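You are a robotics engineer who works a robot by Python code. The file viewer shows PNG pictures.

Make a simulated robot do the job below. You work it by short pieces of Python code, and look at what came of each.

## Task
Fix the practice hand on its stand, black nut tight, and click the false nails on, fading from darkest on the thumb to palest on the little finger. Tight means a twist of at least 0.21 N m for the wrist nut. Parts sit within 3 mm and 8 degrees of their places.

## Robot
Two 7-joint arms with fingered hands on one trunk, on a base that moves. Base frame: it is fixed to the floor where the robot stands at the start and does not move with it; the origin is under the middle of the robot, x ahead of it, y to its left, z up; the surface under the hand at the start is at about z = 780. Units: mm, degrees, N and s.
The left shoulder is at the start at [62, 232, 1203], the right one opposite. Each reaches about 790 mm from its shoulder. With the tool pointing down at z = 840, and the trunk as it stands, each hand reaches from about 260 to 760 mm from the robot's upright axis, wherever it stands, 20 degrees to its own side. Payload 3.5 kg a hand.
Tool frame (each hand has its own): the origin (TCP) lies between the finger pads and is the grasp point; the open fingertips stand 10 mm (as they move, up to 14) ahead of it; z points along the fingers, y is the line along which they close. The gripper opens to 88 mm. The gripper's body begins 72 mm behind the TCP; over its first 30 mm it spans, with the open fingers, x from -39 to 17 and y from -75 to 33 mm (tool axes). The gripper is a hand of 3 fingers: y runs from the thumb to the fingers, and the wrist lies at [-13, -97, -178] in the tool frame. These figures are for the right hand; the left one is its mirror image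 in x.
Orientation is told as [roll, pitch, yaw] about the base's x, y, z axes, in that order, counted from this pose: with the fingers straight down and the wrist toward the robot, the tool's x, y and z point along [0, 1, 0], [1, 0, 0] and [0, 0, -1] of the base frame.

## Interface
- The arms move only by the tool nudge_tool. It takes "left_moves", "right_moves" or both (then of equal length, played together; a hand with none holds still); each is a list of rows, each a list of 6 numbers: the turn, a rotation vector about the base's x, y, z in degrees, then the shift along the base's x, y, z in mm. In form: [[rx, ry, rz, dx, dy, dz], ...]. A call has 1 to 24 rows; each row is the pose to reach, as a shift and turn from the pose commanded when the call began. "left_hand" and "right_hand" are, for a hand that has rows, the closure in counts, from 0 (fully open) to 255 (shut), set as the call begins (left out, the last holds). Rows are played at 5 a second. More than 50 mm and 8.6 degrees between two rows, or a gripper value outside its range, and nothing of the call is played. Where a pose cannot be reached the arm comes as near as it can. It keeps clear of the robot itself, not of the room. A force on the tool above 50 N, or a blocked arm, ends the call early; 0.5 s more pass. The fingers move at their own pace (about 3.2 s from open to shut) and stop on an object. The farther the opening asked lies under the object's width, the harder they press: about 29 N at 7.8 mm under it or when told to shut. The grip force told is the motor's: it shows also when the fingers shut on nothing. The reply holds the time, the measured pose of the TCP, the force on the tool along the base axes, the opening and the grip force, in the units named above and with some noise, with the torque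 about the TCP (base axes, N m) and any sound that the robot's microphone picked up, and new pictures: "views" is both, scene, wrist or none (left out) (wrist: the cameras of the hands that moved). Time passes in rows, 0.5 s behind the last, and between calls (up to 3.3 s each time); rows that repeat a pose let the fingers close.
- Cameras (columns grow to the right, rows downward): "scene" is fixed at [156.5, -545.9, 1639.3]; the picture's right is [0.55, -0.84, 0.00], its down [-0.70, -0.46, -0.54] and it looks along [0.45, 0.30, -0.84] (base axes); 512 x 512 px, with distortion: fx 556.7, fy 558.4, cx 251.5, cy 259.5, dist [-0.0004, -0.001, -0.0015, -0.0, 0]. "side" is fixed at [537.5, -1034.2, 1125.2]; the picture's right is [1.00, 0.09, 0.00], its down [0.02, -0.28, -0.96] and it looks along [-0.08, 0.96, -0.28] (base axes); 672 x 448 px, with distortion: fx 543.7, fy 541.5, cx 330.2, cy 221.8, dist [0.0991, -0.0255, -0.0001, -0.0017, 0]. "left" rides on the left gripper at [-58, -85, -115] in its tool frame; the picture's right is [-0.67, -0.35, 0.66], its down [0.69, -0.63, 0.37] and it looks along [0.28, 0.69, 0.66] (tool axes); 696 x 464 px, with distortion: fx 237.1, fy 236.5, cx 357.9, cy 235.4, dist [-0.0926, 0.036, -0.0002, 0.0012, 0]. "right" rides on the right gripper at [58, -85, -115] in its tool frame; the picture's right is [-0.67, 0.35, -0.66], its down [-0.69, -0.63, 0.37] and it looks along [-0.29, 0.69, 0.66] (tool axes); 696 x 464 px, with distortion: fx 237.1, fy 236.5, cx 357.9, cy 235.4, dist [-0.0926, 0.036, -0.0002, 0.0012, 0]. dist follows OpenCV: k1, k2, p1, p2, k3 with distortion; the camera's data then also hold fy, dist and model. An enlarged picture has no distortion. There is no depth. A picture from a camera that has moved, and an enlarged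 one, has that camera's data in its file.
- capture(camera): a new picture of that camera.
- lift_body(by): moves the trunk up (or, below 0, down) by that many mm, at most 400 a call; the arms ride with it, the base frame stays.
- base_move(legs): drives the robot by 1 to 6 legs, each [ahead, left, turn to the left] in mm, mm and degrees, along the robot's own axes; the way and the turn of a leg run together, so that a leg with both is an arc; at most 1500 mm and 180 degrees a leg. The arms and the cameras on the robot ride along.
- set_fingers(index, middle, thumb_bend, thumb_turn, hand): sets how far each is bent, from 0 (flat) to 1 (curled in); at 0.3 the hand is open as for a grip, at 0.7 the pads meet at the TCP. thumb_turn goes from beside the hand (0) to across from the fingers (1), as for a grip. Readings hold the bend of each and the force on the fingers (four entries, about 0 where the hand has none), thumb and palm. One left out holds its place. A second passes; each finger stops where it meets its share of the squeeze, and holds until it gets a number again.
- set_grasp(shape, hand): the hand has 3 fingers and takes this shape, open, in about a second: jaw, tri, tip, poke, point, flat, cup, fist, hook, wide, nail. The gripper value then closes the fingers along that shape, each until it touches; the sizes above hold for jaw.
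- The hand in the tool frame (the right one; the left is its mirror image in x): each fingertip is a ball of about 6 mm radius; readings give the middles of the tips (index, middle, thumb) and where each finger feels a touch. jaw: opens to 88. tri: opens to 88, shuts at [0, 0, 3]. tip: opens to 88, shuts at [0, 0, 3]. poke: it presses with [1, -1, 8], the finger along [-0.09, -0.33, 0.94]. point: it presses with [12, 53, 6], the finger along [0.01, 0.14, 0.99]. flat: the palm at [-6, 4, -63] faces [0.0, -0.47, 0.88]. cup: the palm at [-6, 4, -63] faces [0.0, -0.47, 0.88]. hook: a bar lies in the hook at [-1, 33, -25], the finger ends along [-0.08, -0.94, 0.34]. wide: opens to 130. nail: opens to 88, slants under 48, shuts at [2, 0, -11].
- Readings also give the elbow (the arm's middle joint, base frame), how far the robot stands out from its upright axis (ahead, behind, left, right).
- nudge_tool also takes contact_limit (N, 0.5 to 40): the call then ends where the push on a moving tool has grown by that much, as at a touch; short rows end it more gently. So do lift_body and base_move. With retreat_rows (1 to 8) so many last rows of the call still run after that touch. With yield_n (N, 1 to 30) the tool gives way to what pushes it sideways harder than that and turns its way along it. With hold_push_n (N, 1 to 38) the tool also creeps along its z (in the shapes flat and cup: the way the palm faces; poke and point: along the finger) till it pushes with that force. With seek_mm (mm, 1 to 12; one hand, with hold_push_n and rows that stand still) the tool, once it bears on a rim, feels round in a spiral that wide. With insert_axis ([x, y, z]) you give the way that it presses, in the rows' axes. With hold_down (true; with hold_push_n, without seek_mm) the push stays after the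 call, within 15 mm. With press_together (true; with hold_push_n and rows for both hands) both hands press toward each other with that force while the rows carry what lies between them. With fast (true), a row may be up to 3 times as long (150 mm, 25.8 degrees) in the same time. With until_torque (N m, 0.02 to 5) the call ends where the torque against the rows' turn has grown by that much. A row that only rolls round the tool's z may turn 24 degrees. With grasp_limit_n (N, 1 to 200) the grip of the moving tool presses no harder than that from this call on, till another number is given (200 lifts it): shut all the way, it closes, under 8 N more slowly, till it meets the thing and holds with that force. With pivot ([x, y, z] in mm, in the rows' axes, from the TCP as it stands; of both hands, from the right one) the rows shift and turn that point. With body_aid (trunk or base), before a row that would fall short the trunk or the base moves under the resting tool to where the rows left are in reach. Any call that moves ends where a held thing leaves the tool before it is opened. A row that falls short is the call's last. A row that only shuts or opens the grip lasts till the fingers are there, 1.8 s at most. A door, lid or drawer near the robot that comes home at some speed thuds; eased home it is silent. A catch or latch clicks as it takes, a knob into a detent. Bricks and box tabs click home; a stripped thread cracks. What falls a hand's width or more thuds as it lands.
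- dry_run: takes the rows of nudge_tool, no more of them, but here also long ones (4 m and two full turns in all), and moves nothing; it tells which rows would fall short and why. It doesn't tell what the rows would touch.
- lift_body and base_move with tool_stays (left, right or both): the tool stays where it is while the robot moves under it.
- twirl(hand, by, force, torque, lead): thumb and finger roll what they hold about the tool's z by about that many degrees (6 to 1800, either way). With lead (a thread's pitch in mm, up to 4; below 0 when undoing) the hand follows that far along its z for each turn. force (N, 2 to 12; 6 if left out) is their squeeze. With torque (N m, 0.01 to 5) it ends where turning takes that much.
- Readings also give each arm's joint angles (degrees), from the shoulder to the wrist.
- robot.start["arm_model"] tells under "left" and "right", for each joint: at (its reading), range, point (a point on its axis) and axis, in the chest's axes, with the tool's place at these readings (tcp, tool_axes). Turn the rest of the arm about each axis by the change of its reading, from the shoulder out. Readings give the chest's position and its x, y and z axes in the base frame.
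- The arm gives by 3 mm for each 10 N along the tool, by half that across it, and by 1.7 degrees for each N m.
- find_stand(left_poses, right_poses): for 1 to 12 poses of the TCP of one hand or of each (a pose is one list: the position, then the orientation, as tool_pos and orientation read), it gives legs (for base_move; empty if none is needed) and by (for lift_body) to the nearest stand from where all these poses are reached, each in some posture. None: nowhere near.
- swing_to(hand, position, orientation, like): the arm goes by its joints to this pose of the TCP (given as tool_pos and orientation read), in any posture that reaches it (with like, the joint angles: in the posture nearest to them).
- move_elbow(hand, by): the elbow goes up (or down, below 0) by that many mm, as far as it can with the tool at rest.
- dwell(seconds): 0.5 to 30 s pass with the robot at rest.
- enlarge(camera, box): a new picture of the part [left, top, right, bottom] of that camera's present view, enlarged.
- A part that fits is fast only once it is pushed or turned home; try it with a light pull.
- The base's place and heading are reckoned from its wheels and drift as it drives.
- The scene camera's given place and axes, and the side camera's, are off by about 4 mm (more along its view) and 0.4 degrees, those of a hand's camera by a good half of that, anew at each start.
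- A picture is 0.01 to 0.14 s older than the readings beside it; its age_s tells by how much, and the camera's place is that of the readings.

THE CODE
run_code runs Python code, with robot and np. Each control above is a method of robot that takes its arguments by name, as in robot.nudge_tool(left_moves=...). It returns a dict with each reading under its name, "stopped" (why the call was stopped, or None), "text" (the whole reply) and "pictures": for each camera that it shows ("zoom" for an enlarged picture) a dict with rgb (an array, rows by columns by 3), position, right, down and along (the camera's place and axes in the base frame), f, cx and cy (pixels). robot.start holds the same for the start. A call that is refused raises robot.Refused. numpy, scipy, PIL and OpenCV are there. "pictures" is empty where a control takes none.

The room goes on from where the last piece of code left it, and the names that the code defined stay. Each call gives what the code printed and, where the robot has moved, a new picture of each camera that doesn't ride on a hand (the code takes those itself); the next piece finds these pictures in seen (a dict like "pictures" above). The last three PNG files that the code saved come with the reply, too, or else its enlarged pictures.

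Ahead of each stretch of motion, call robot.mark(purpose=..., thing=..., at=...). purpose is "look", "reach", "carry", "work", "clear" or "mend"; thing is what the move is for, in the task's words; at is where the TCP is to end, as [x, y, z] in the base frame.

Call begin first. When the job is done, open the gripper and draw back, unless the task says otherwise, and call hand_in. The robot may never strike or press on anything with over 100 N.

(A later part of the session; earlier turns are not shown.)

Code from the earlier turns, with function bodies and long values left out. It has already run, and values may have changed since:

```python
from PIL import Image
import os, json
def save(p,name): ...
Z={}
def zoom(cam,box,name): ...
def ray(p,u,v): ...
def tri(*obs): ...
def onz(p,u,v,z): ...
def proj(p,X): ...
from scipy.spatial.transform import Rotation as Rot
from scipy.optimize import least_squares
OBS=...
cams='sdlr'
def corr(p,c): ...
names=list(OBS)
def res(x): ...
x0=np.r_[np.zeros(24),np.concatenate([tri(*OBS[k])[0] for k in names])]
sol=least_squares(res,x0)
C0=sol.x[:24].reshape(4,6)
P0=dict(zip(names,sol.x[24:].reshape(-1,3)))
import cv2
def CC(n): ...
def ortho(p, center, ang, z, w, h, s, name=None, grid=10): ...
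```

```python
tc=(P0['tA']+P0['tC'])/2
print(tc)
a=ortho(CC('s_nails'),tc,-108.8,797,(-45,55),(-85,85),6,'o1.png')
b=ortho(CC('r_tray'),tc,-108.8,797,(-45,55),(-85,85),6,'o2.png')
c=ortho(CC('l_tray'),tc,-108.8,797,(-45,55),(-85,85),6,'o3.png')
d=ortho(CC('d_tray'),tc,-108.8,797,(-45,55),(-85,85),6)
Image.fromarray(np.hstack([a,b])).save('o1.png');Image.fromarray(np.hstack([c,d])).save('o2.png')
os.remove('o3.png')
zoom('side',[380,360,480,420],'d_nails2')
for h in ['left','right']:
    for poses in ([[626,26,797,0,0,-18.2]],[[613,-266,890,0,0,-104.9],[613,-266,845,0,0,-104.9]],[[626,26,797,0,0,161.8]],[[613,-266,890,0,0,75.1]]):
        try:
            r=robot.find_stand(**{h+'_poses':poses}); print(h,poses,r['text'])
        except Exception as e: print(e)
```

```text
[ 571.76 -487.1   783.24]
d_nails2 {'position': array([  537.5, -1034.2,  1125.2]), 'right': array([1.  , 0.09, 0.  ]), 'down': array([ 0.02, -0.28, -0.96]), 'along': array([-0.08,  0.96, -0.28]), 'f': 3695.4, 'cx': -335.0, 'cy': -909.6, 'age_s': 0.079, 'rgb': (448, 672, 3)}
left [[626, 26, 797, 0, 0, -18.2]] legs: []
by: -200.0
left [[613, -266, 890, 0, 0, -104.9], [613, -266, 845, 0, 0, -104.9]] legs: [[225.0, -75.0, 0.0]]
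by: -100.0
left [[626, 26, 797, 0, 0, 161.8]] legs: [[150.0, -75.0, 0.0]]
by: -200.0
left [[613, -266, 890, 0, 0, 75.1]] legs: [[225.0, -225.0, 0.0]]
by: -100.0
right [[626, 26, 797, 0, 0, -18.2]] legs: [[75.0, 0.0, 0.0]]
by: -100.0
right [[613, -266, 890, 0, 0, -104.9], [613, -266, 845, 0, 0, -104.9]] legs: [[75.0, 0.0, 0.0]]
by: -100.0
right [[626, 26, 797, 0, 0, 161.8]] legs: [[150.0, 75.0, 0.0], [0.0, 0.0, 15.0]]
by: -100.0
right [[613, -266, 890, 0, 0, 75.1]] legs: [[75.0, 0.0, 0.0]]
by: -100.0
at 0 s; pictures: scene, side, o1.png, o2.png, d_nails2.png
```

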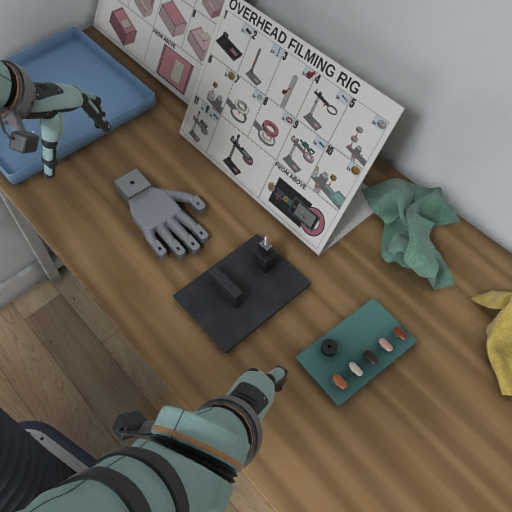

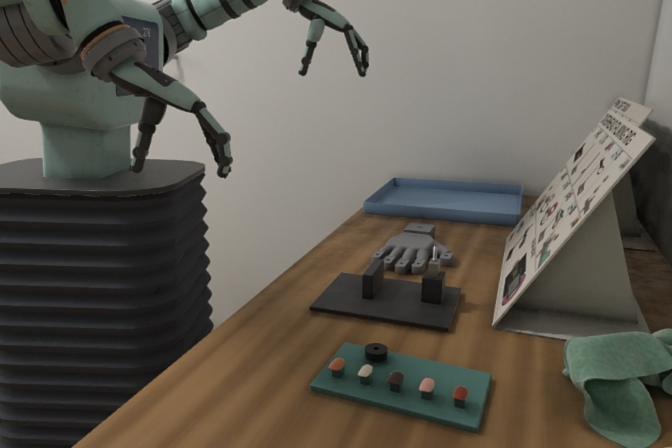

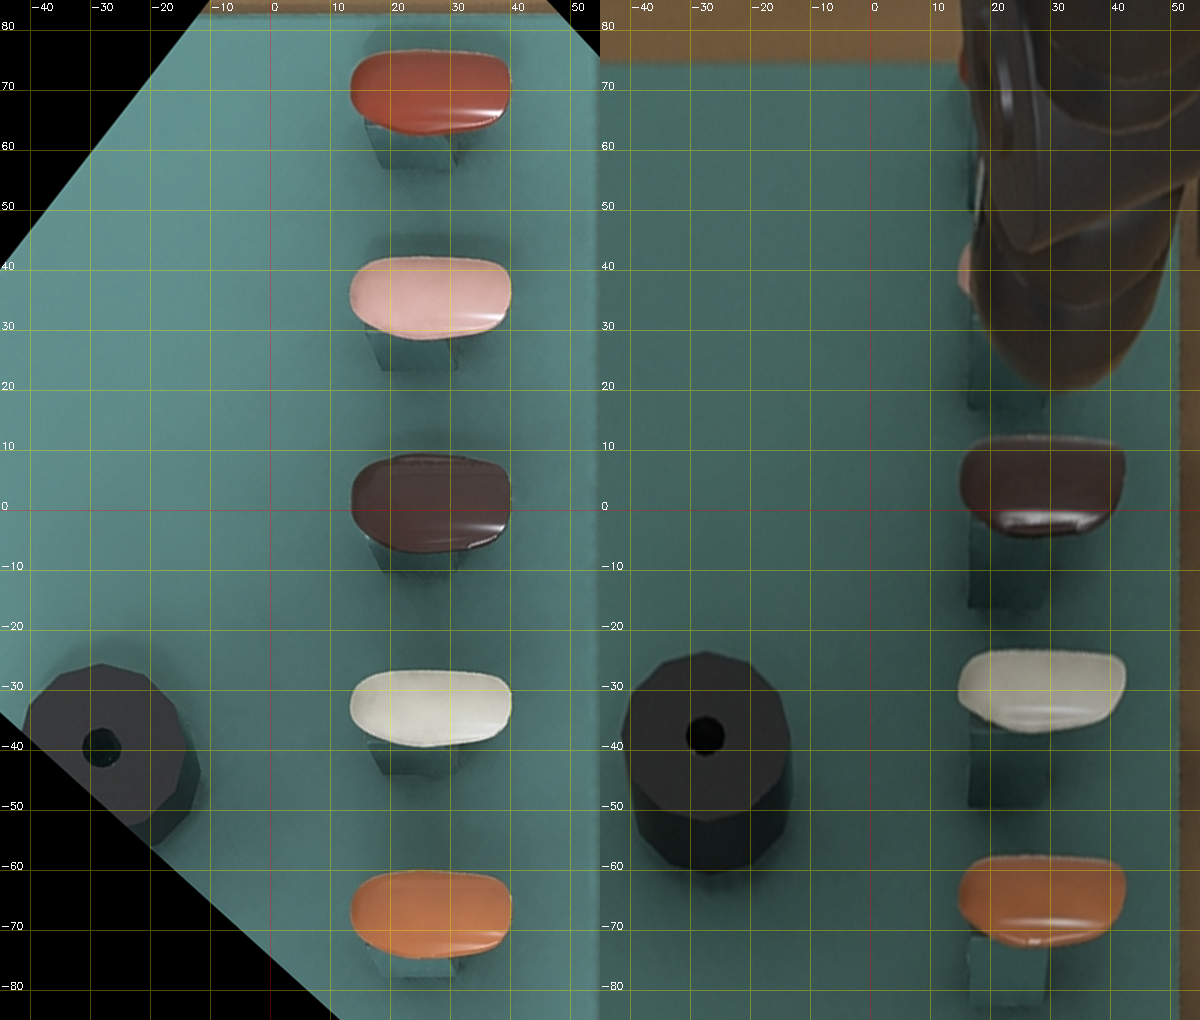

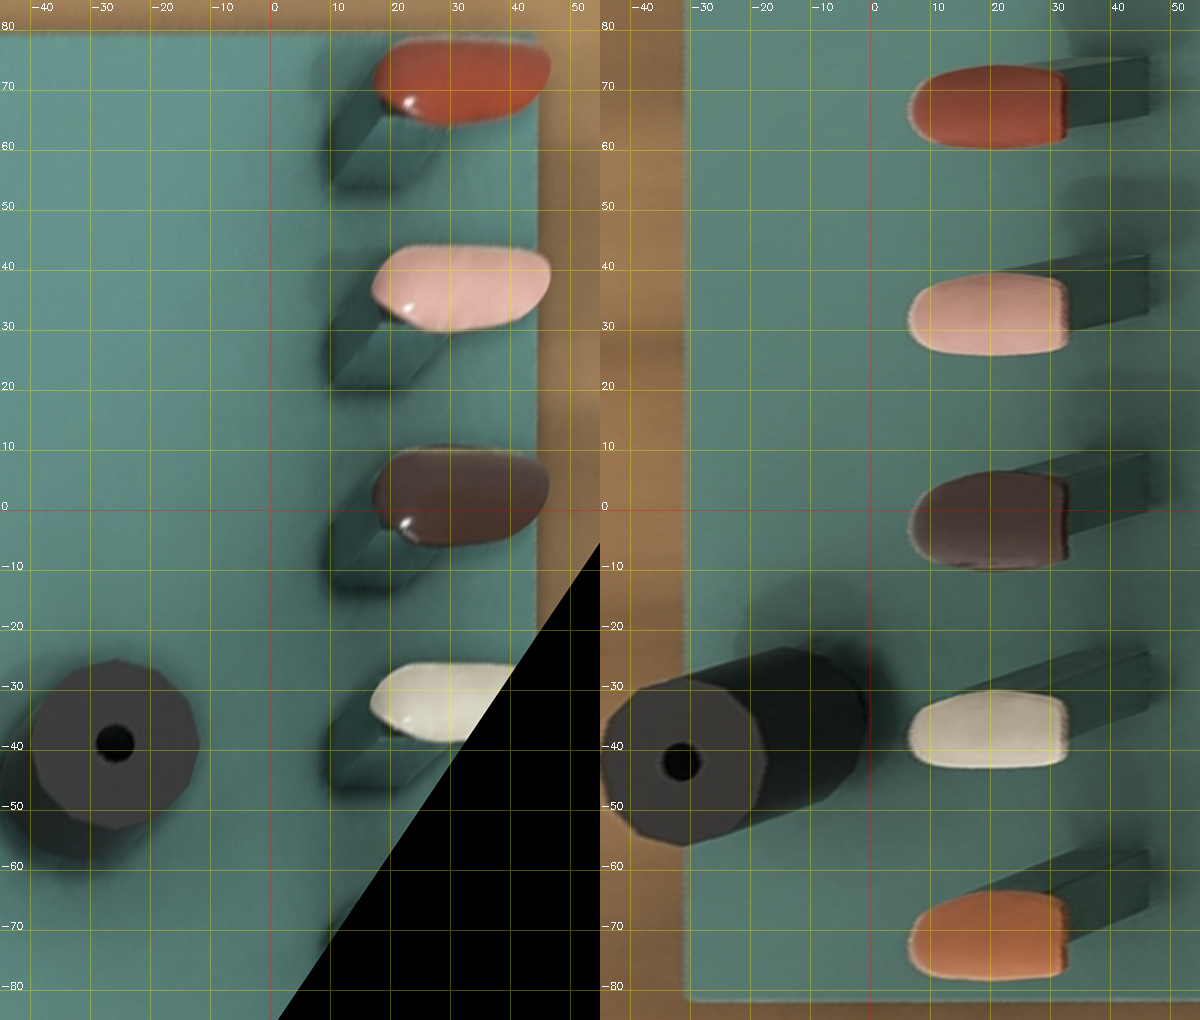

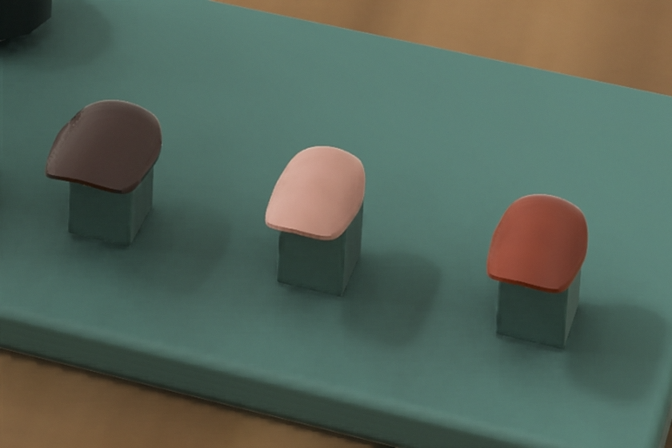

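```python
AM=robot.start['arm_model']
R0=np.array([[0,1,0],[1,0,0],[0,0,-1.]]).T
def Rtool(o): return Rot.from_euler('xyz',o,degrees=True).as_matrix()@R0
def fk(h,q,full=False):
    m=AM[h];R=np.eye(3);t=np.zeros(3);pts=[]
    for i in range(7):
        p=np.array(m['point'][i]);pts.append(R@p+t)
        Ri=Rot.from_rotvec(np.array(m['axis'][i])*np.radians(q[i]-m['at'][i])).as_matrix()
        t=t+R@(p-Ri@p);R=R@Ri
    out=(R@np.array(m['tcp'])+t,R@np.array(m['tool_axes']).T)
    return out+(np.array(pts),) if full else out
S=robot.start
cp=np.array(S['chest position']);cR=np.array(S['chest axes']).T
for h in('left','right'):
    p,R,pts=fk(h,S[h+'_joint angles'],True);print(h,cp+cR@p,(cp+pts@cR.T).round(0))
def ik(h,pos,o,q0,base=(0,0,0),dz=0):
    Rb=Rot.from_euler('z',base[2],degrees=True).as_matrix()
    c=Rb@cp+[base[0],base[1],dz];Rc=Rb@cR
    pt=Rc.T@(np.array(pos)-c);Rt=Rc.T@Rtool(o)
    lo,hi=np.array(AM[h]['range']).T
    def f(q):
        p,R=fk(h,q);return np.r_[p-pt,np.degrees(Rot.from_matrix(R@Rt.T).as_rotvec())*3,(q-q0)*0.01]
    s=least_squares(f,np.clip(q0,lo+4,hi-4),bounds=(lo+3,hi-3))
    pts=c+fk(h,s.x,True)[2]@Rc.T
    return s.x,np.linalg.norm(s.fun[:6]),pts
sc=corr(robot.start['pictures']['scene'],C0[0]);sd=corr(robot.start['pictures']['side'],C0[1])
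print('edge',onz(sc,3,198,778),onz(sc,150,365,778),onz(sc,270,505,778))
print('poster',onz(sc,180,133,780),onz(sc,319,254,780),tri((sc,404,108),(sd,655,137)))
print('base',onz(CC('right0'),66,332,150),onz(CC('right0'),66,332,50),onz(CC('left0'),660,410,50),onz(CC('left0'),540,455,50))
print('leg',onz(CC('left0'),410,400,500),onz(sc,55,275,0),onz(CC('right0'),232,400,0))
```

```text
left [ 457.96  -77.47 1119.32] [[  42.  174. 1177.]
 [  62.  233. 1203.]
 [ 144.  237. 1240.]
 [ 339.  220. 1325.]
 [ 364.  128. 1324.]
 [ 361.  -65. 1297.]
 [ 394.  -65. 1253.]]
right [ 314.64 -434.19 1018.05] [[  42. -172. 1177.]
 [  48. -239. 1177.]
 [  37. -290. 1251.]
 [  32. -427. 1414.]
 [ 100. -449. 1351.]
 [ 217. -447. 1196.]
 [ 251. -447. 1152.]]
edge [475.88 249.97 778.  ] [ 361.1  -214.95  778.  ] [ 288.55 -493.68  778.  ]
poster [811.15  64.12 780.  ] [ 703.27 -340.36  780.  ] (array([ 845.9, -380.2, 1043. ]), [0.6, 0.6])
base [ 216.82 -207.77  150.  ] [ 214.95 -190.57   50.  ] [ 215.65 -183.6    50.  ] [214.95 179.17  50.  ]
leg [481.34 290.38 500.  ] [624.19 564.11   0.  ] [ 266.23 -736.93    0.  ]
at 0 s; pictures: none, as the robot has not moved
```

```python
def path_ik(h,way,q0,base,dz,n=8,verbose=True):
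    q=np.array(q0,float);out=[]
    for (a,b) in zip(way[:-1],way[1:]):
        a=np.array(a,float);b=np.array(b,float);e=0
        for t in np.linspace(0,1,n+1)[1:]:
            w=a+(b-a)*t;q,err,pts=ik(h,w[:3],w[3:],q,base,dz);e=max(e,err)
        out.append((q.copy(),e,pts))
        if verbose: print('  ',b,'q',q.round(0),'err %.1f'%e,'elbow',pts[3].round(0))
    return out
def startpose(h,base,dz):
    Rb=Rot.from_euler('z',base[2],degrees=True).as_matrix()
    p=Rb@np.array(S[h+'_tool_pos'])+[base[0],base[1],dz];return list(p)+[0,0,base[2]]
for base,dz in [((110,-30,0),-120),((120,-60,-14),-120),((90,-170,-14),-120)]:
    print(base,dz)
    print(' right')
    path_ik('right',[startpose('right',base,dz),[626,26,797,0,0,-18],[613,-266,900,0,0,-105],[613,-266,845,0,0,-105],[542,-448,795,0,0,0],[627,-270,880,0,0,0],[630,-535,800,0,0,-19],[450,-236,850,0,0,-105],[630,-535,800,0,0,71],[450,-236,850,0,0,-15]],S['right_joint angles'],base,dz)
    print(' left')
    path_ik('left',[startpose('left',base,dz),[626,26,797,0,0,-18],[613,-266,900,0,0,-105],[613,-266,845,0,0,-105]],S['left_joint angles'],base,dz)
```

```text
(110, -30, 0) -120
 right
   [626.  26. 797.   0.   0. -18.] q [-63. 144.  64. 127.  57. -38. 131.] err 234.1 elbow [ 334. -458. 1192.]
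   [ 613. -266.  900.    0.    0. -105.] q [-63. 144.  68. 101. 127. -93. 169.] err 209.8 elbow [ 334. -457. 1194.]
   [ 613. -266.  845.    0.    0. -105.] q [-63. 144.  61. 105. 121. -81. 169.] err 107.6 elbow [ 334. -459. 1191.]
   [ 542. -448.  795.    0.    0.    0.] q [-59. 124.  30. 112.  52. -22.  82.] err 83.5 elbow [ 248. -528. 1171.]
   [ 627. -270.  880.    0.    0.    0.] q [-63. 144.  60. 108.  80. -47.  88.] err 6.3 elbow [ 334. -459. 1190.]
   [ 630. -535.  800.    0.    0.  -19.] q [-63. 144.  21.  84.  88. -10.  68.] err 3.0 elbow [ 328. -473. 1178.]
   [ 450. -236.  850.    0.    0. -105.] q [-48. 144.  46. 123. 135. -79. 169.] err 99.2 elbow [ 315. -451. 1227.]
   [ 630. -535.  800.    0.    0.   71.] q [-63. 144.  15.  71.   6.  55.  42.] err 64.9 elbow [ 326. -475. 1177.]
   [ 450. -236.  850.    0.    0.  -15.] q [-63. 144.  62. 141.  80. -82. 141.] err 31.3 elbow [ 334. -459. 1191.]
 left
   [626.  26. 797.   0.   0. -18.] q [ 85.  46. -87. 105.  66. -69.  94.] err 0.0 elbow [ 449.  329. 1057.]
   [ 613. -266.  900.    0.    0. -105.] q [107. -12. -77.  11. 154. -81. -43.] err 12.8 elbow [ 410.   15. 1078.]
   [ 613. -266.  845.    0.    0. -105.] q [102. -14. -86.  11. 158. -75. -49.] err 14.7 elbow [ 409.   16. 1049.]
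(120, -60, -14) -120
 right
   [626.  26. 797.   0.   0. -18.] q [-63. 144.  70. 133.  50. -32. 128.] err 325.0 elbow [ 234. -528. 1195.]
   [ 613. -266.  900.    0.    0. -105.] q [-63. 144.  75. 114. 113. -75. 169.] err 299.4 elbow [ 234. -527. 1197.]
   [ 613. -266.  845.    0.    0. -105.] q [-63. 144.  68. 116. 107. -67. 169.] err 184.0 elbow [ 234. -529. 1194.]
   [ 542. -448.  795.    0.    0.    0.] q [-63. 144.  41. 108.  50. -20.  89.] err 162.0 elbow [ 230. -536. 1183.]
   [ 627. -270.  880.    0.    0.    0.] q [-63. 144.  65. 116.  65. -32.  88.] err 99.7 elbow [ 234. -529. 1193.]
   [ 630. -535.  800.    0.    0.  -19.] q [-63. 144.  40.  95.  61. -19.  90.] err 89.4 elbow [ 230. -536. 1183.]
   [ 450. -236.  850.    0.    0. -105.] q [-63. 144.  70. 126. 123. -77. 169.] err 139.2 elbow [ 234. -528. 1195.]
   [ 630. -535.  800.    0.    0.   71.] q [-63. 144.  38.  84.  -9.  36.  59.] err 114.0 elbow [ 230. -537. 1182.]
   [ 450. -236.  850.    0.    0.  -15.] q [-63. 144.  66. 141.  66. -61. 127.] err 84.1 elbow [ 234. -529. 1193.]
 left
   [626.  26. 797.   0.   0. -18.] q [ 80.  72. -90. 124.  60. -69. 104.] err 0.0 elbow [ 485.  328. 1085.]
   [ 613. -266.  900.    0.    0. -105.] q [ 92.  25. -69.  65. 129. -73. -18.] err 0.0 elbow [ 534.   87. 1067.]
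   [ 613. -266.  845.    0.    0. -105.] q [ 87.  23. -70.  64. 125. -69. -22.] err 0.0 elbow [ 531.   85. 1035.]
(90, -170, -14) -120
 right
   [626.  26. 797.   0.   0. -18.] q [-63. 144.  73. 135.  48. -30. 131.] err 418.7 elbow [ 204. -637. 1196.]
   [ 613. -266.  900.    0.    0. -105.] q [-63. 144.  77. 118. 110. -63. 169.] err 391.2 elbow [ 204. -636. 1198.]
   [ 613. -266.  845.    0.    0. -105.] q [-63. 144.  71. 120. 106. -57. 169.] err 253.7 elbow [ 204. -638. 1195.]
   [ 542. -448.  795.    0.    0.    0.] q [-63. 144.  50. 118.  46. -27. 101.] err 231.1 elbow [ 202. -644. 1186.]
   [ 627. -270.  880.    0.    0.    0.] q [-63. 144.  69. 121.  57. -29.  99.] err 177.7 elbow [ 204. -638. 1194.]
   [ 630. -535.  800.    0.    0.  -19.] q [-63. 144.  49. 104.  55. -26. 103.] err 163.8 elbow [ 202. -644. 1186.]
   [ 450. -236.  850.    0.    0. -105.] q [-63. 144.  74. 130. 120. -64. 169.] err 206.6 elbow [ 204. -637. 1196.]
   [ 630. -535.  800.    0.    0.   71.] q [-63. 144.  46.  95. -12.  25.  73.] err 176.9 elbow [ 202. -645. 1185.]
   [ 450. -236.  850.    0.    0.  -15.] q [-63. 144.  71. 141.  62. -49. 126.] err 138.8 elbow [ 204. -638. 1195.]
 left
   [626.  26. 797.   0.   0. -18.] q [ 74.  88. -89. 120.  59. -49.  82.] err 0.0 elbow [ 395.  280. 1105.]
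   [ 613. -266.  900.    0.    0. -105.] q [ 89.  44. -72.  78. 137. -72. -25.] err 0.0 elbow [ 509.   75. 1080.]
   [ 613. -266.  845.    0.    0. -105.] q [ 84.  41. -74.  77. 132. -68. -29.] err 0.0 elbow [ 509.   73. 1049.]
at 0 s; pictures: none, as the robot has not moved
```

```python
for base,dz in [((120,-60,-14),-120),((100,-100,-14),-120),((100,-100,-20),-120),((110,-60,-28),-120)]:
    print(base,dz)
    print(' right')
    path_ik('right',[[542,-448,895,0,0,0],[542,-448,795,0,0,0],[627,-270,880,0,0,0],[627,-270,880,0,0,60],[630,-535,800,0,0,-19],[500,-490,800,0,0,-19],[450,-236,850,0,0,-105],[490,-192,850,0,0,-105],[500,-315,850,0,0,-105]],[50,50,-60,100,60,-60,80],base,dz)
    print(' left')
    path_ik('left',[startpose('left',base,dz),[626,26,797,0,0,-18],[613,-266,900,0,0,-105],[613,-266,845,0,0,-105]],S['left_joint angles'],base,dz)
```

```text
(120, -60, -14) -120
 right
   [ 542. -448.  795.    0.    0.    0.] q [ 50.  75. -54. 113.  70. -61.  61.] err 0.0 elbow [ 195. -594. 1020.]
   [ 627. -270.  880.    0.    0.    0.] q [ 76.  47. -60. 104.  79. -91.  85.] err 0.0 elbow [ 348. -503. 1028.]
   [ 627. -270.  880.    0.    0.   60.] q [ 70.  44. -47.  86. 113. -83.  -2.] err 0.0 elbow [ 344. -498. 1000.]
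   [ 630. -535.  800.    0.    0.  -19.] q [ 54.  61. -45.  85.  71. -71.  60.] err 0.0 elbow [ 251. -565.  985.]
   [ 500. -490.  800.    0.    0.  -19.] q [ 37.  80. -42. 120.  66. -73.  83.] err 0.0 elbow [ 152. -602. 1019.]
   [ 450. -236.  850.    0.    0. -105.] q [ 152.    5. -144.  113.  161.  -57.  169.] err 14.4 elbow [ 328. -193. 1284.]
   [ 490. -192.  850.    0.    0. -105.] q [ 148.    4. -140.  102.  161.  -63.  169.] err 27.4 elbow [ 343. -197. 1268.]
   [ 500. -315.  850.    0.    0. -105.] q [ 137.   22. -144.  102.  150.  -73.  169.] err 22.1 elbow [ 368. -304. 1263.]
 left
   [626.  26. 797.   0.   0. -18.] q [ 80.  72. -90. 124.  60. -69. 104.] err 0.0 elbow [ 485.  328. 1085.]
   [ 613. -266.  900.    0.    0. -105.] q [ 92.  25. -69.  65. 129. -73. -18.] err 0.0 elbow [ 534.   87. 1067.]
   [ 613. -266.  845.    0.    0. -105.] q [ 87.  23. -70.  64. 125. -69. -22.] err 0.0 elbow [ 531.   85. 1035.]
(100, -100, -14) -120
 right
   [ 542. -448.  795.    0.    0.    0.] q [ 54.  68. -56. 112.  68. -67.  67.] err 0.0 elbow [ 209. -621. 1007.]
   [ 627. -270.  880.    0.    0.    0.] q [ 79.  40. -62.  98.  78. -92.  87.] err 0.0 elbow [ 354. -508. 1028.]
   [ 627. -270.  880.    0.    0.   60.] q [ 73.  37. -48.  80. 110. -82.  -0.] err 0.0 elbow [ 349. -506.  999.]
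   [ 630. -535.  800.    0.    0.  -19.] q [ 57.  56. -47.  84.  69. -75.  66.] err 0.0 elbow [ 256. -589.  978.]
   [ 500. -490.  800.    0.    0.  -19.] q [ 43.  72. -45. 120.  66. -83.  89.] err 0.0 elbow [ 167. -631.  996.]
   [ 450. -236.  850.    0.    0. -105.] q [ 150.    4. -140.  107.  161.  -60.  169.] err 26.7 elbow [ 314. -232. 1277.]
   [ 490. -192.  850.    0.    0. -105.] q [ 145.    3. -137.   95.  161.  -67.  169.] err 39.8 elbow [ 331. -233. 1256.]
   [ 500. -315.  850.    0.    0. -105.] q [ 139.   13. -144.   96.  158.  -74.  169.] err 34.8 elbow [ 352. -299. 1254.]
 left
   [626.  26. 797.   0.   0. -18.] q [ 78.  78. -89. 122.  59. -61.  95.] err 0.0 elbow [ 445.  314. 1090.]
   [ 613. -266.  900.    0.    0. -105.] q [ 91.  31. -70.  68. 132. -74. -21.] err 0.0 elbow [ 519.   80. 1070.]
   [ 613. -266.  845.    0.    0. -105.] q [ 86.  29. -71.  67. 128. -69. -25.] err 0.0 elbow [ 517.   78. 1038.]
(100, -100, -20) -120
 right
   [ 542. -448.  795.    0.    0.    0.] q [ 59.  59. -58. 106.  70. -69.  63.] err 0.0 elbow [ 200. -609.  992.]
   [ 627. -270.  880.    0.    0.    0.] q [ 82.  31. -62.  90.  77. -89.  82.] err 0.0 elbow [ 337. -493. 1027.]
   [ 627. -270.  880.    0.    0.   60.] q [ 77.  27. -48.  71. 110. -84.  -5.] err 0.0 elbow [ 337. -484. 1001.]
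   [ 630. -535.  800.    0.    0.  -19.] q [ 63.  46. -49.  76.  68. -75.  61.] err 0.0 elbow [ 252. -570.  973.]
   [ 500. -490.  800.    0.    0.  -19.] q [ 49.  63. -48. 115.  66. -86.  85.] err 0.0 elbow [ 159. -619.  975.]
   [ 450. -236.  850.    0.    0. -105.] q [ 150.    1. -136.  101.  161.  -64.  169.] err 25.2 elbow [ 301. -238. 1267.]
   [ 490. -192.  850.    0.    0. -105.] q [ 144.   -1. -132.   89.  161.  -72.  169.] err 38.0 elbow [ 318. -238. 1242.]
   [ 500. -315.  850.    0.    0. -105.] q [ 140.    5. -143.   90.  161.  -75.  169.] err 33.2 elbow [ 332. -281. 1242.]
 left
   [626.  26. 797.   0.   0. -18.] q [ 77.  87. -92. 127.  56. -60.  99.] err 0.0 elbow [ 456.  310. 1106.]
   [ 613. -266.  900.    0.    0. -105.] q [ 90.  42. -73.  78. 132. -68. -19.] err 0.0 elbow [ 542.   91. 1082.]
   [ 613. -266.  845.    0.    0. -105.] q [ 85.  40. -74.  77. 128. -63. -23.] err 0.0 elbow [ 542.   89. 1051.]
(110, -60, -28) -120
 right
   [ 542. -448.  795.    0.    0.    0.] q [ 62.  51. -58.  96.  74. -67.  50.] err 0.0 elbow [ 176. -560.  982.]
   [ 627. -270.  880.    0.    0.    0.] q [ 83.  26. -62.  84.  77. -85.  71.] err 0.0 elbow [ 306. -459. 1024.]
   [ 627. -270.  880.    0.    0.   60.] q [ 80.  19. -47.  60. 113. -88. -14.] err 0.0 elbow [ 317. -434. 1006.]
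   [ 630. -535.  800.    0.    0.  -19.] q [ 69.  36. -50.  61.  70. -69.  47.] err 0.0 elbow [ 247. -512.  978.]
   [ 500. -490.  800.    0.    0.  -19.] q [ 54.  56. -49. 105.  68. -81.  72.] err 0.0 elbow [ 135. -571.  968.]
   [ 450. -236.  850.    0.    0. -105.] q [ 149.   -2. -135.   97.  161.  -69.  169.] err 9.3 elbow [ 294. -212. 1257.]
   [ 490. -192.  850.    0.    0. -105.] q [ 144.   -5. -131.   84.  161.  -77.  169.] err 23.0 elbow [ 308. -212. 1232.]
   [ 500. -315.  850.    0.    0. -105.] q [ 139.    4. -141.   86.  156.  -76.  165.] err 18.3 elbow [ 319. -270. 1233.]
 left
   [626.  26. 797.   0.   0. -18.] q [ 78.  92. -96. 134.  53. -65. 112.] err 0.0 elbow [ 502.  315. 1118.]
   [ 613. -266.  900.    0.    0. -105.] q [ 91.  49. -77.  84. 129. -62. -14.] err 0.0 elbow [ 578.  102. 1094.]
   [ 613. -266.  845.    0.    0. -105.] q [ 85.  47. -78.  83. 124. -57. -17.] err 0.0 elbow [ 578.   99. 1064.]
at 0 s; pictures: none, as the robot has not moved
```

```python
for base,dz in [((40,-320,-14),-120),((30,-330,-20),-120),((50,-280,-20),-100),((20,-370,-14),-100)]:
    print(base,dz)
    path_ik('left',[startpose('left',base,dz),[626,26,797,0,0,-18],[613,-266,900,0,0,-105],[613,-266,845,0,0,-105],[542,-448,795,0,0,-60],[627,-270,880,0,0,-60],[644,-533,800,0,0,-19],[450,-236,850,0,0,-105],[500,-490,800,0,0,-19],[490,-192,850,0,0,-105],[500,-315,850,0,0,-105]],S['left_joint angles'],base,dz)
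zoom('side',[420,240,450,280],'d_thread')
p=Z['d_thread'];print(proj(CC('d_thread'),[[626.7,-269.7,871.7],[626.7,-269.7,849]]))
```

```text
(40, -320, -14) -120
   [626.  26. 797.   0.   0. -18.] q [ 69.  97. -90.  98.  92. -27.  27.] err 0.0 elbow [ 304.  155. 1118.]
   [ 613. -266.  900.    0.    0. -105.] q [ 84.  61. -72.  77. 150. -82. -41.] err 0.0 elbow [ 435.   15. 1086.]
   [ 613. -266.  845.    0.    0. -105.] q [ 78.  58. -72.  76. 146. -77. -46.] err 0.0 elbow [ 436.   13. 1058.]
   [ 542. -448.  795.    0.    0.  -60.] q [ 87.  40. -88.  95.  76. -48.  53.] err 0.0 elbow [ 460.  -87. 1058.]
   [ 627. -270.  880.    0.    0.  -60.] q [ 86.  69. -81.  96. 111. -50.  11.] err 0.0 elbow [ 418.   46. 1105.]
   [ 644. -533.  800.    0.    0.  -19.] q [ 94.  11. -89.  48.  81. -64.  82.] err 0.0 elbow [ 428. -242. 1046.]
   [ 450. -236.  850.    0.    0. -105.] q [ 75.  82. -76. 122. 131. -55. -32.] err 0.0 elbow [ 371.  108. 1097.]
   [ 500. -490.  800.    0.    0.  -19.] q [ 85.  24. -81.  96.  72. -96. 120.] err 0.0 elbow [ 451. -165. 1023.]
   [ 490. -192.  850.    0.    0. -105.] q [ 62.  83. -61. 113. 139. -67. -40.] err 0.0 elbow [ 355.  124. 1074.]
   [ 500. -315.  850.    0.    0. -105.] q [ 73.  63. -67. 106. 127. -65. -23.] err 0.0 elbow [ 423.   38. 1050.]
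(30, -330, -20) -120
   [626.  26. 797.   0.   0. -18.] q [ 68. 105. -96.  98. 101. -21.  17.] err 0.0 elbow [ 308.  132. 1135.]
   [ 613. -266.  900.    0.    0. -105.] q [ 84.  72. -77.  82. 154. -78. -45.] err 0.0 elbow [ 435.   13. 1104.]
   [ 613. -266.  845.    0.    0. -105.] q [ 78.  70. -78.  81. 150. -72. -50.] err 0.0 elbow [ 438.   10. 1079.]
   [ 542. -448.  795.    0.    0.  -60.] q [ 88.  51. -93. 101.  72. -45.  58.] err 0.0 elbow [ 470.  -93. 1078.]
   [ 627. -270.  880.    0.    0.  -60.] q [ 88.  79. -87. 100. 113. -45.   8.] err 0.0 elbow [ 416.   39. 1125.]
   [ 644. -533.  800.    0.    0.  -19.] q [ 94.  24. -94.  61.  81. -64.  90.] err 0.0 elbow [ 454. -235. 1063.]
   [ 450. -236.  850.    0.    0. -105.] q [ 77.  93. -83. 125. 135. -50. -40.] err 0.0 elbow [ 365.   96. 1125.]
   [ 500. -490.  800.    0.    0.  -19.] q [ 85.  34. -84. 103.  73. -96. 124.] err 0.0 elbow [ 468. -171. 1039.]
   [ 490. -192.  850.    0.    0. -105.] q [ 64.  95. -69. 116. 145. -61. -50.] err 0.0 elbow [ 351.  109. 1112.]
   [ 500. -315.  850.    0.    0. -105.] q [ 75.  75. -73. 111. 130. -58. -29.] err 0.0 elbow [ 424.   34. 1081.]
(50, -280, -20) -100
   [626.  26. 797.   0.   0. -18.] q [ 70. 103. -99. 107.  67. -22.  53.] err 0.0 elbow [ 338.  178. 1150.]
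   [ 613. -266.  900.    0.    0. -105.] q [ 84.  67. -78.  86. 147. -71. -41.] err 0.0 elbow [ 466.   42. 1115.]
   [ 613. -266.  845.    0.    0. -105.] q [ 78.  65. -79.  84. 144. -65. -46.] err 0.0 elbow [ 469.   38. 1088.]
   [ 542. -448.  795.    0.    0.  -60.] q [ 87.  41. -92.  96.  69. -48.  64.] err 0.0 elbow [ 492.  -90. 1077.]
   [ 627. -270.  880.    0.    0.  -60.] q [ 89.  73. -90. 102. 101. -42.  21.] err 0.0 elbow [ 454.   60. 1139.]
   [ 644. -533.  800.    0.    0.  -19.] q [ 93.  12. -92.  47.  80. -64.  88.] err 0.0 elbow [ 447. -236. 1058.]
   [ 450. -236.  850.    0.    0. -105.] q [ 81.  84. -89. 128. 121. -43. -28.] err 0.0 elbow [ 419.  113. 1133.]
   [ 500. -490.  800.    0.    0.  -19.] q [ 84.  23. -83.  94.  71. -97. 125.] err 0.0 elbow [ 473. -171. 1035.]
   [ 490. -192.  850.    0.    0. -105.] q [ 65.  88. -72. 120. 132. -54. -39.] err 0.0 elbow [ 397.  140. 1113.]
   [ 500. -315.  850.    0.    0. -105.] q [ 77.  66. -76. 111. 120. -53. -20.] err 0.0 elbow [ 465.   47. 1086.]
(20, -370, -14) -100
   [626.  26. 797.   0.   0. -18.] q [ 58.  94. -81.  85. 115. -26.  -0.] err 0.0 elbow [ 290.  105. 1115.]
   [ 613. -266.  900.    0.    0. -105.] q [ 78.  62. -67.  71. 151. -89. -46.] err 0.0 elbow [ 409.  -20. 1088.]
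   [ 613. -266.  845.    0.    0. -105.] q [ 73.  59. -67.  69. 148. -84. -52.] err 0.0 elbow [ 409.  -24. 1060.]
   [ 542. -448.  795.    0.    0.  -60.] q [ 78.  47. -82.  96.  76. -49.  43.] err 0.0 elbow [ 431.  -91. 1049.]
   [ 627. -270.  880.    0.    0.  -60.] q [ 76.  71. -72.  91. 115. -53.   0.] err 0.0 elbow [ 385.   18. 1098.]
   [ 644. -533.  800.    0.    0.  -19.] q [ 87.  19. -83.  55.  73. -65.  80.] err 0.0 elbow [ 424. -243. 1044.]
   [ 450. -236.  850.    0.    0. -105.] q [ 63.  86. -67. 117. 136. -61. -43.] err 0.0 elbow [ 327.   81. 1102.]
   [ 500. -490.  800.    0.    0.  -19.] q [ 73.  31. -73. 102.  65. -98. 112.] err 0.0 elbow [ 426. -160.  996.]
   [ 490. -192.  850.    0.    0. -105.] q [ 50.  84. -51. 106. 142. -74. -47.] err 0.0 elbow [ 317.   89. 1075.]
   [ 500. -315.  850.    0.    0. -105.] q [ 63.  66. -58. 103. 129. -72. -30.] err 0.0 elbow [ 383.   17. 1044.]
d_thread {'position': array([  537.5, -1034.2,  1125.2]), 'right': array([1.  , 0.09, 0.  ]), 'down': array([ 0.02, -0.28, -0.96]), 'along': array([-0.08,  0.96, -0.28]), 'f': 6080.1, 'cx': -832.5, 'cy': -203.5, 'age_s': 0.079, 'rgb': (448, 672, 3)}
[[340.37  64.35]
 [331.43 227.63]]
at 0 s; pictures: d_thread.png
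```

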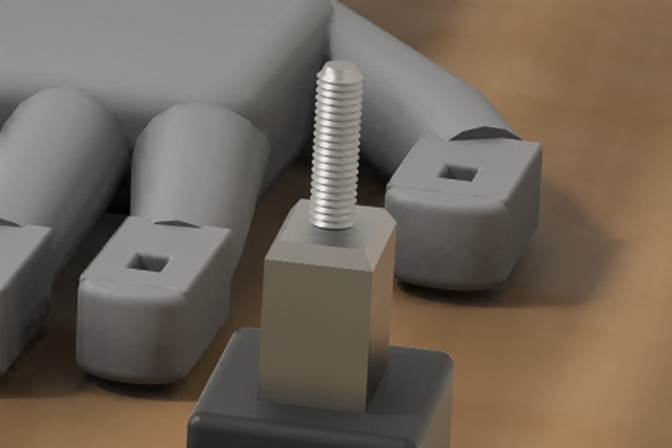

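```python
LOG=[]
def show(r,keys=('t','stopped','left_tool_pos','left_orientation','left_wrist_force','left_ft_torque','left_finger_gap','left_gripper_force','left_fingertips','left_finger forces')):
    global LAST
    LAST=r;LOG.append(r)
    print('\n'.join(l for l in r['text'].split('\n') if not l.startswith('right_') and not l.startswith('chest') and not l.startswith('stands')))
th=np.radians(-15);d=np.array([40-2.6,-320-1.1])
Rm=np.array([[np.cos(th/2),np.sin(th/2)],[-np.sin(th/2),np.cos(th/2)]]);leg=Rm@d/np.sinc(th/2/np.pi)
print(leg)
robot.mark(purpose='reach',thing='practice hand',at=[626,26,797])
r=robot.base_move(legs=[[float(leg[0]),float(leg[1]),-15]]);print(r['stopped'],r['robot x, y, heading'])
r=robot.lift_body(by=-110);print(r['text']);LAST=r
r=robot.capture(camera='left');Z['left1']=r['pictures']['left'];save(Z['left1'],'left1.png')
```

```text
[  79.22 -314.37]
None [36.9, -320.5, -15.2]
t: 3.9
left_tool_pos: [458.6, -518.4, 1009.7]
left_orientation: [0.0, -0.1, -15.1]
left_wrist_force: [0.1, 0.4, -0.1]
left_ft_torque: [0.0, 0.01, 0.0]
left_finger_gap: 87.8
left_gripper_force: 0.0
left_shape: jaw
left_bend: [0.3, 0.3, 0.3, 0.97]
left_finger forces: [0.0, 0.1, 0.1, 0.1, 0.1, 0.0]
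left_fingertips: [[-5.0, 48.5, 1.9], [8.8, 50.2, 3.7], [-0.2, -50.4, 1.4]]
left_joint angles: [141.1, 32.4, -93.3, 104.6, 114.4, -91.0, 130.1]
left_elbow: [423.7, -207.0, 1267.8]
right_tool_pos: [241.7, -829.0, 862.2]
right_orientation: [0.1, 7.1, -15.2]
right_wrist_force: [-0.2, -0.1, -0.6]
right_ft_torque: [-0.01, 0.02, 0.0]
right_finger_gap: 87.9
right_gripper_force: 0.0
right_shape: jaw
right_bend: [0.3, 0.3, 0.3, 0.97]
right_finger forces: [0.1, 0.0, 0.0, 0.1, 0.1, 0.1]
right_fingertips: [[5.2, 49.9, 2.1], [-10.0, 50.1, 3.1], [-0.6, -49.6, 1.2]]
right_joint angles: [23.0, 146.9, -55.8, 138.0, 18.9, -0.4, 105.2]
right_elbow: [19.3, -758.2, 1292.2]
trunk travel left (down, up): [-146.0, 309.0]
robot x, y, heading: [36.9, -320.5, -15.2]
stands out: [523.0, 257.0, 294.0, 513.0]
chest position: [83.3, -335.4, 1063.1]
chest axes: [[0.9348, -0.2527, -0.2496], [0.2614, 0.9652, 0.0014], [0.2405, -0.0665, 0.9684]]
the right hand was carried 14.0 mm aside
at 4 s; pictures: scene, side, left1.png
```

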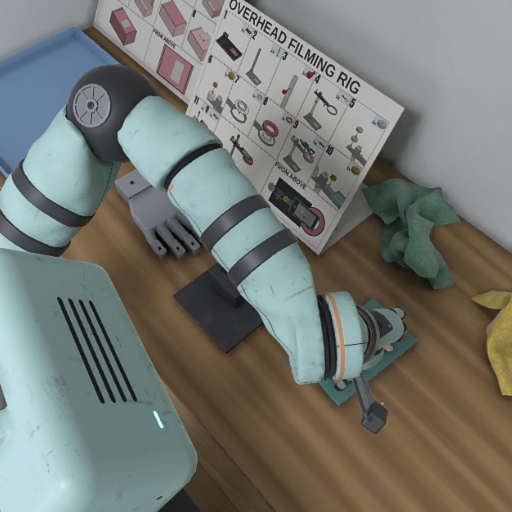

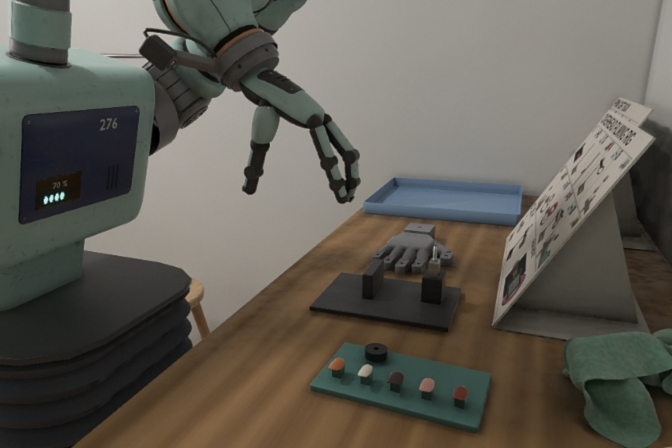

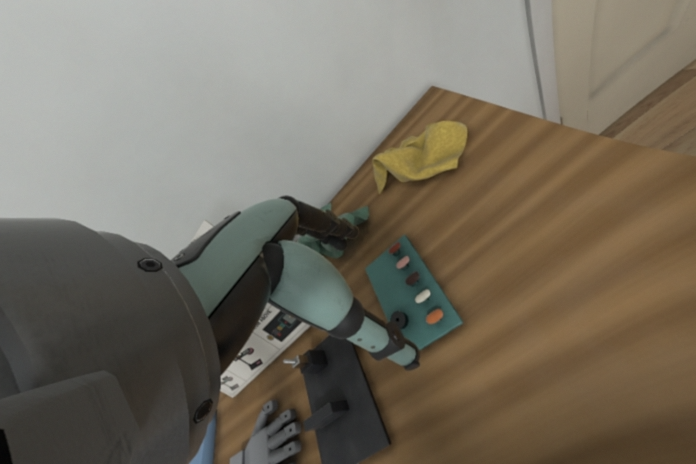

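```python
RD={}
def zoom(cam,box,name,sv=True):
    r=robot.enlarge(camera=cam,box=[float(b) for b in box])
    p=r['pictures']['zoom']; Z[name]=p; RD[name]=r
    if sv: save(p,name+'.png')
    return p
zoom('left',[350,230,480,350],'l1_tray')
zoom('left',[225,335,400,464],'l1_stand')
zoom('side',[230,130,380,230],'d1_tips')
print(RD['l1_tray'].keys())
for n in ['l1_tray','l1_stand']:
    print(RD[n].get('left_tool_pos'),RD[n].get('left_orientation'),Z[n]['position'],Z[n]['along'].tolist())
print(Z['left1']['position'],Z['left1']['along'].tolist())
```

```text
dict_keys(['stopped', 'text', '3.68 times; it has an f, cx and cy of its own', 'pictures'])
None None [ 362.  -551.  1123.4] [0.7465, 0.0952, -0.6585]
None None [ 362.  -551.  1123.4] [0.7465, 0.0952, -0.6585]
[ 362.  -551.  1123.4] [0.7465, 0.0952, -0.6585]
at 4 s; pictures: l1_tray.png, l1_stand.png, d1_tips.png
```

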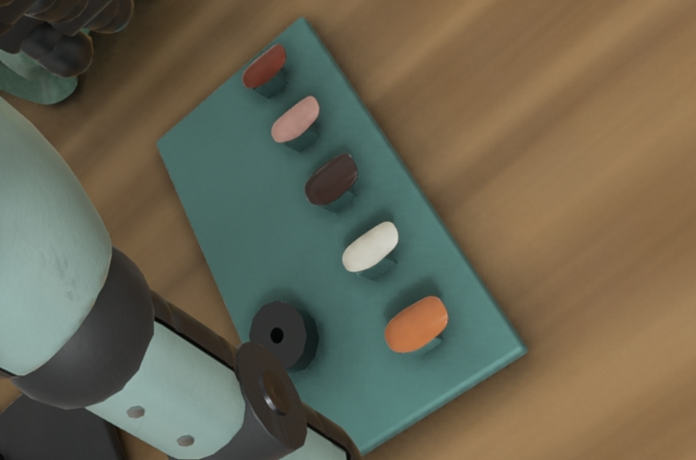

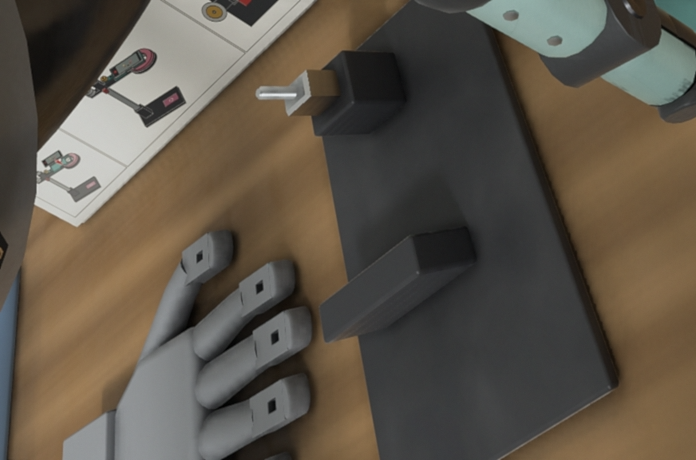

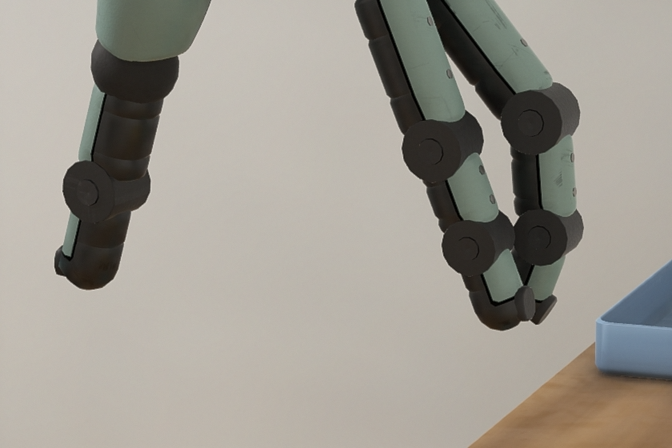

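```python
new={'nut':('l1_tray',277,335.5),'tB':('l1_tray',157,145),'tC':('l1_tray',301,17),'tD':('l1_tray',524,349),'stud':('l1_stand',259,93),'k0':('l1_stand',199.5,256.5),'k1':('l1_stand',259.5,288),'k2':('l1_stand',275,337.5),'k3':('l1_stand',272,405.5),'bD':('l1_stand',611,389),'rD':('l1_stand',418,274),'rC':('l1_stand',412,236),'rA':('l1_stand',325,342)}
for k,(n,u,v) in new.items():
    print(k,onz(n,u,v,P0[k][2])-P0[k])
R=Rtool(LAST['left_orientation']);tp=np.array(LAST['left_tool_pos'])+np.array(LAST['left_fingertips'])@R.T
print(tp,proj(CC('d1_tips'),tp))
```

```text
nut [1.19 5.24 0.  ]
tB [-0.84  7.53  0.  ]
tC [1.04 6.94 0.  ]
tD [2.37 4.83 0.  ]
stud [-2.61  1.74  0.  ]
k0 [-2.38  0.9   0.  ]
k1 [-2.13  1.34  0.  ]
k2 [-1.45  0.77  0.  ]
k3 [-0.98  0.2   0.  ]
bD [1.44 3.35 0.  ]
rD [-0.08  3.13  0.  ]
rC [-0.75  1.52  0.  ]
rA [-0.37  1.    0.  ]
[[ 504.13 -535.86 1007.88]
 [ 509.37 -522.98 1006.09]
 [ 409.89 -505.46 1008.21]] [[492.46 288.27]
 [520.45 283.44]
 [ 85.61 249.31]]
at 4 s; pictures: none, as the robot has not moved
```

```python
from scipy.interpolate import PchipInterpolator, CubicSpline
def pose(r=None):
    r=r or LAST
    return np.array(r['left_tool_pos'],float),Rtool(r['left_orientation'])
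def rows_to(pos,ori,via=(),step=42,astep=7.5,minrows=2,turn=(0,1)):
    p0,Rc=pose();Rt=Rtool(ori) if np.shape(ori)==(3,) else ori
    rv=np.degrees(Rot.from_matrix(Rt@Rc.T).as_rotvec())
    pts=np.array([p0,*via,pos],float);s=np.r_[0,np.cumsum(np.linalg.norm(np.diff(pts,axis=0),axis=1)+1e-6)];s/=s[-1]
    f=PchipInterpolator(s,pts)
    for n in range(minrows,25):
        t=np.linspace(0,1,n+1);e=0.5*t+0.5*(3*t*t-2*t**3)
        a=np.clip((e-turn[0])/(turn[1]-turn[0]),0,1)
        rows=np.c_[a[:,None]*rv,f(e)-p0];d=np.diff(rows,axis=0)
        if np.linalg.norm(d[:,3:],axis=1).max()<=step and np.linalg.norm(d[:,:3],axis=1).max()<=astep: break
    return rows[1:].round(3).tolist()
def go(pos,ori,via=(),step=42,astep=7.5,minrows=2,turn=(0,1),hold=0,**kw):
    rows=rows_to(pos,ori,via,step,astep,minrows,turn);rows=(rows+[rows[-1]]*hold)[:24]
    r=robot.nudge_tool(left_moves=rows,**kw);show(r);return r
rows=rows_to([623,24,855],[0,0,-18.2],via=[[590,-100,930]])
print(len(rows));r=robot.dry_run(left_moves=rows+[(np.array(rows[-1])+[0,0,0,0,0,-55]).tolist()]);print(r['text'])
```

```text
18
every row is in reach
left fingertips at the last pose, as now bent (base frame): [[669.0, 6.0, 797.0], [675.0, 18.0, 796.0], [577.0, 41.0, 798.0]]
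at 4 s; pictures: scene, side
```

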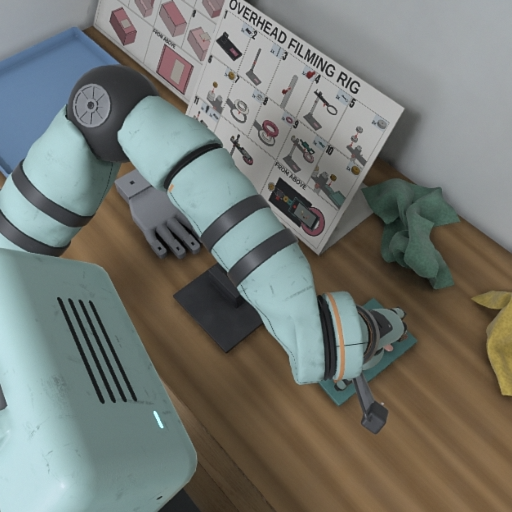

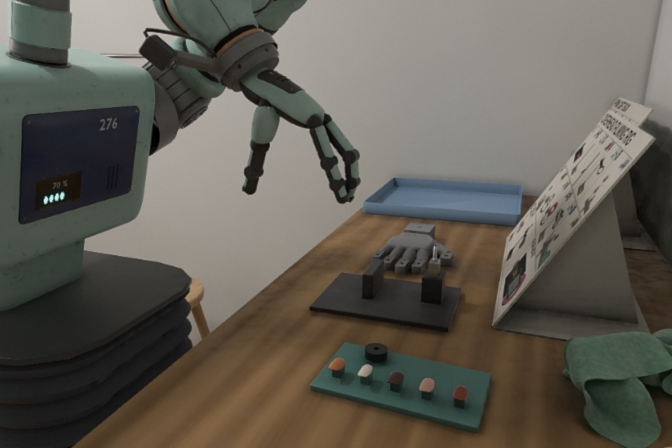

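```python
robot.mark(purpose='reach',thing='practice hand',at=[623,24,801])
r=go([623,24,850],[0,0,-18.2],via=[[590,-100,930]],views='wrist')
Z['left2']=r['pictures']['left'];save(Z['left2'],'left2.png')
def zoom_at(cam,X,half,name,sv=True):
    p=robot.capture(camera=cam)['pictures'][cam]
    c=proj(p,X)[0];H,W=p['rgb'].shape[:2];hx=half*W/H
    c=np.clip(c,[hx,half],[W-hx,H-half])
    return zoom(cam,[c[0]-hx,c[1]-half,c[0]+hx,c[1]+half],name,sv)
zoom_at('left',P0['wh'],50,'l2_wrist')
zoom_at('side',[623,24,830],45,'d2_wrist')
```

```text
t: 8.5
left_tool_pos: [627.3, 25.8, 846.6]
left_orientation: [0.2, -0.1, -18.5]
left_wrist_force: [1.1, 0.2, 0.2]
left_ft_torque: [0.01, 0.02, 0.02]
left_finger_gap: 87.8
left_gripper_force: 0.1
left_shape: jaw
left_bend: [0.3, 0.3, 0.3, 0.97]
left_finger forces: [0.0, 0.0, 0.0, 0.1, 0.0, 0.1]
left_fingertips: [[-5.0, 48.5, 1.9], [8.8, 50.2, 3.7], [-0.2, -50.4, 1.4]]
left_joint angles: [96.6, 113.9, -106.4, 109.3, 98.3, -31.1, 22.7]
left_elbow: [293.9, 154.7, 1149.9]
left joints allow a turn about the tool's z of: [0.0, 0.0]
trunk travel left (down, up): [-146.0, 308.0]
robot x, y, heading: [36.9, -320.5, -15.2]
at 8 s; pictures: scene, side, left2.png, l2_wrist.png, d2_wrist.png
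```

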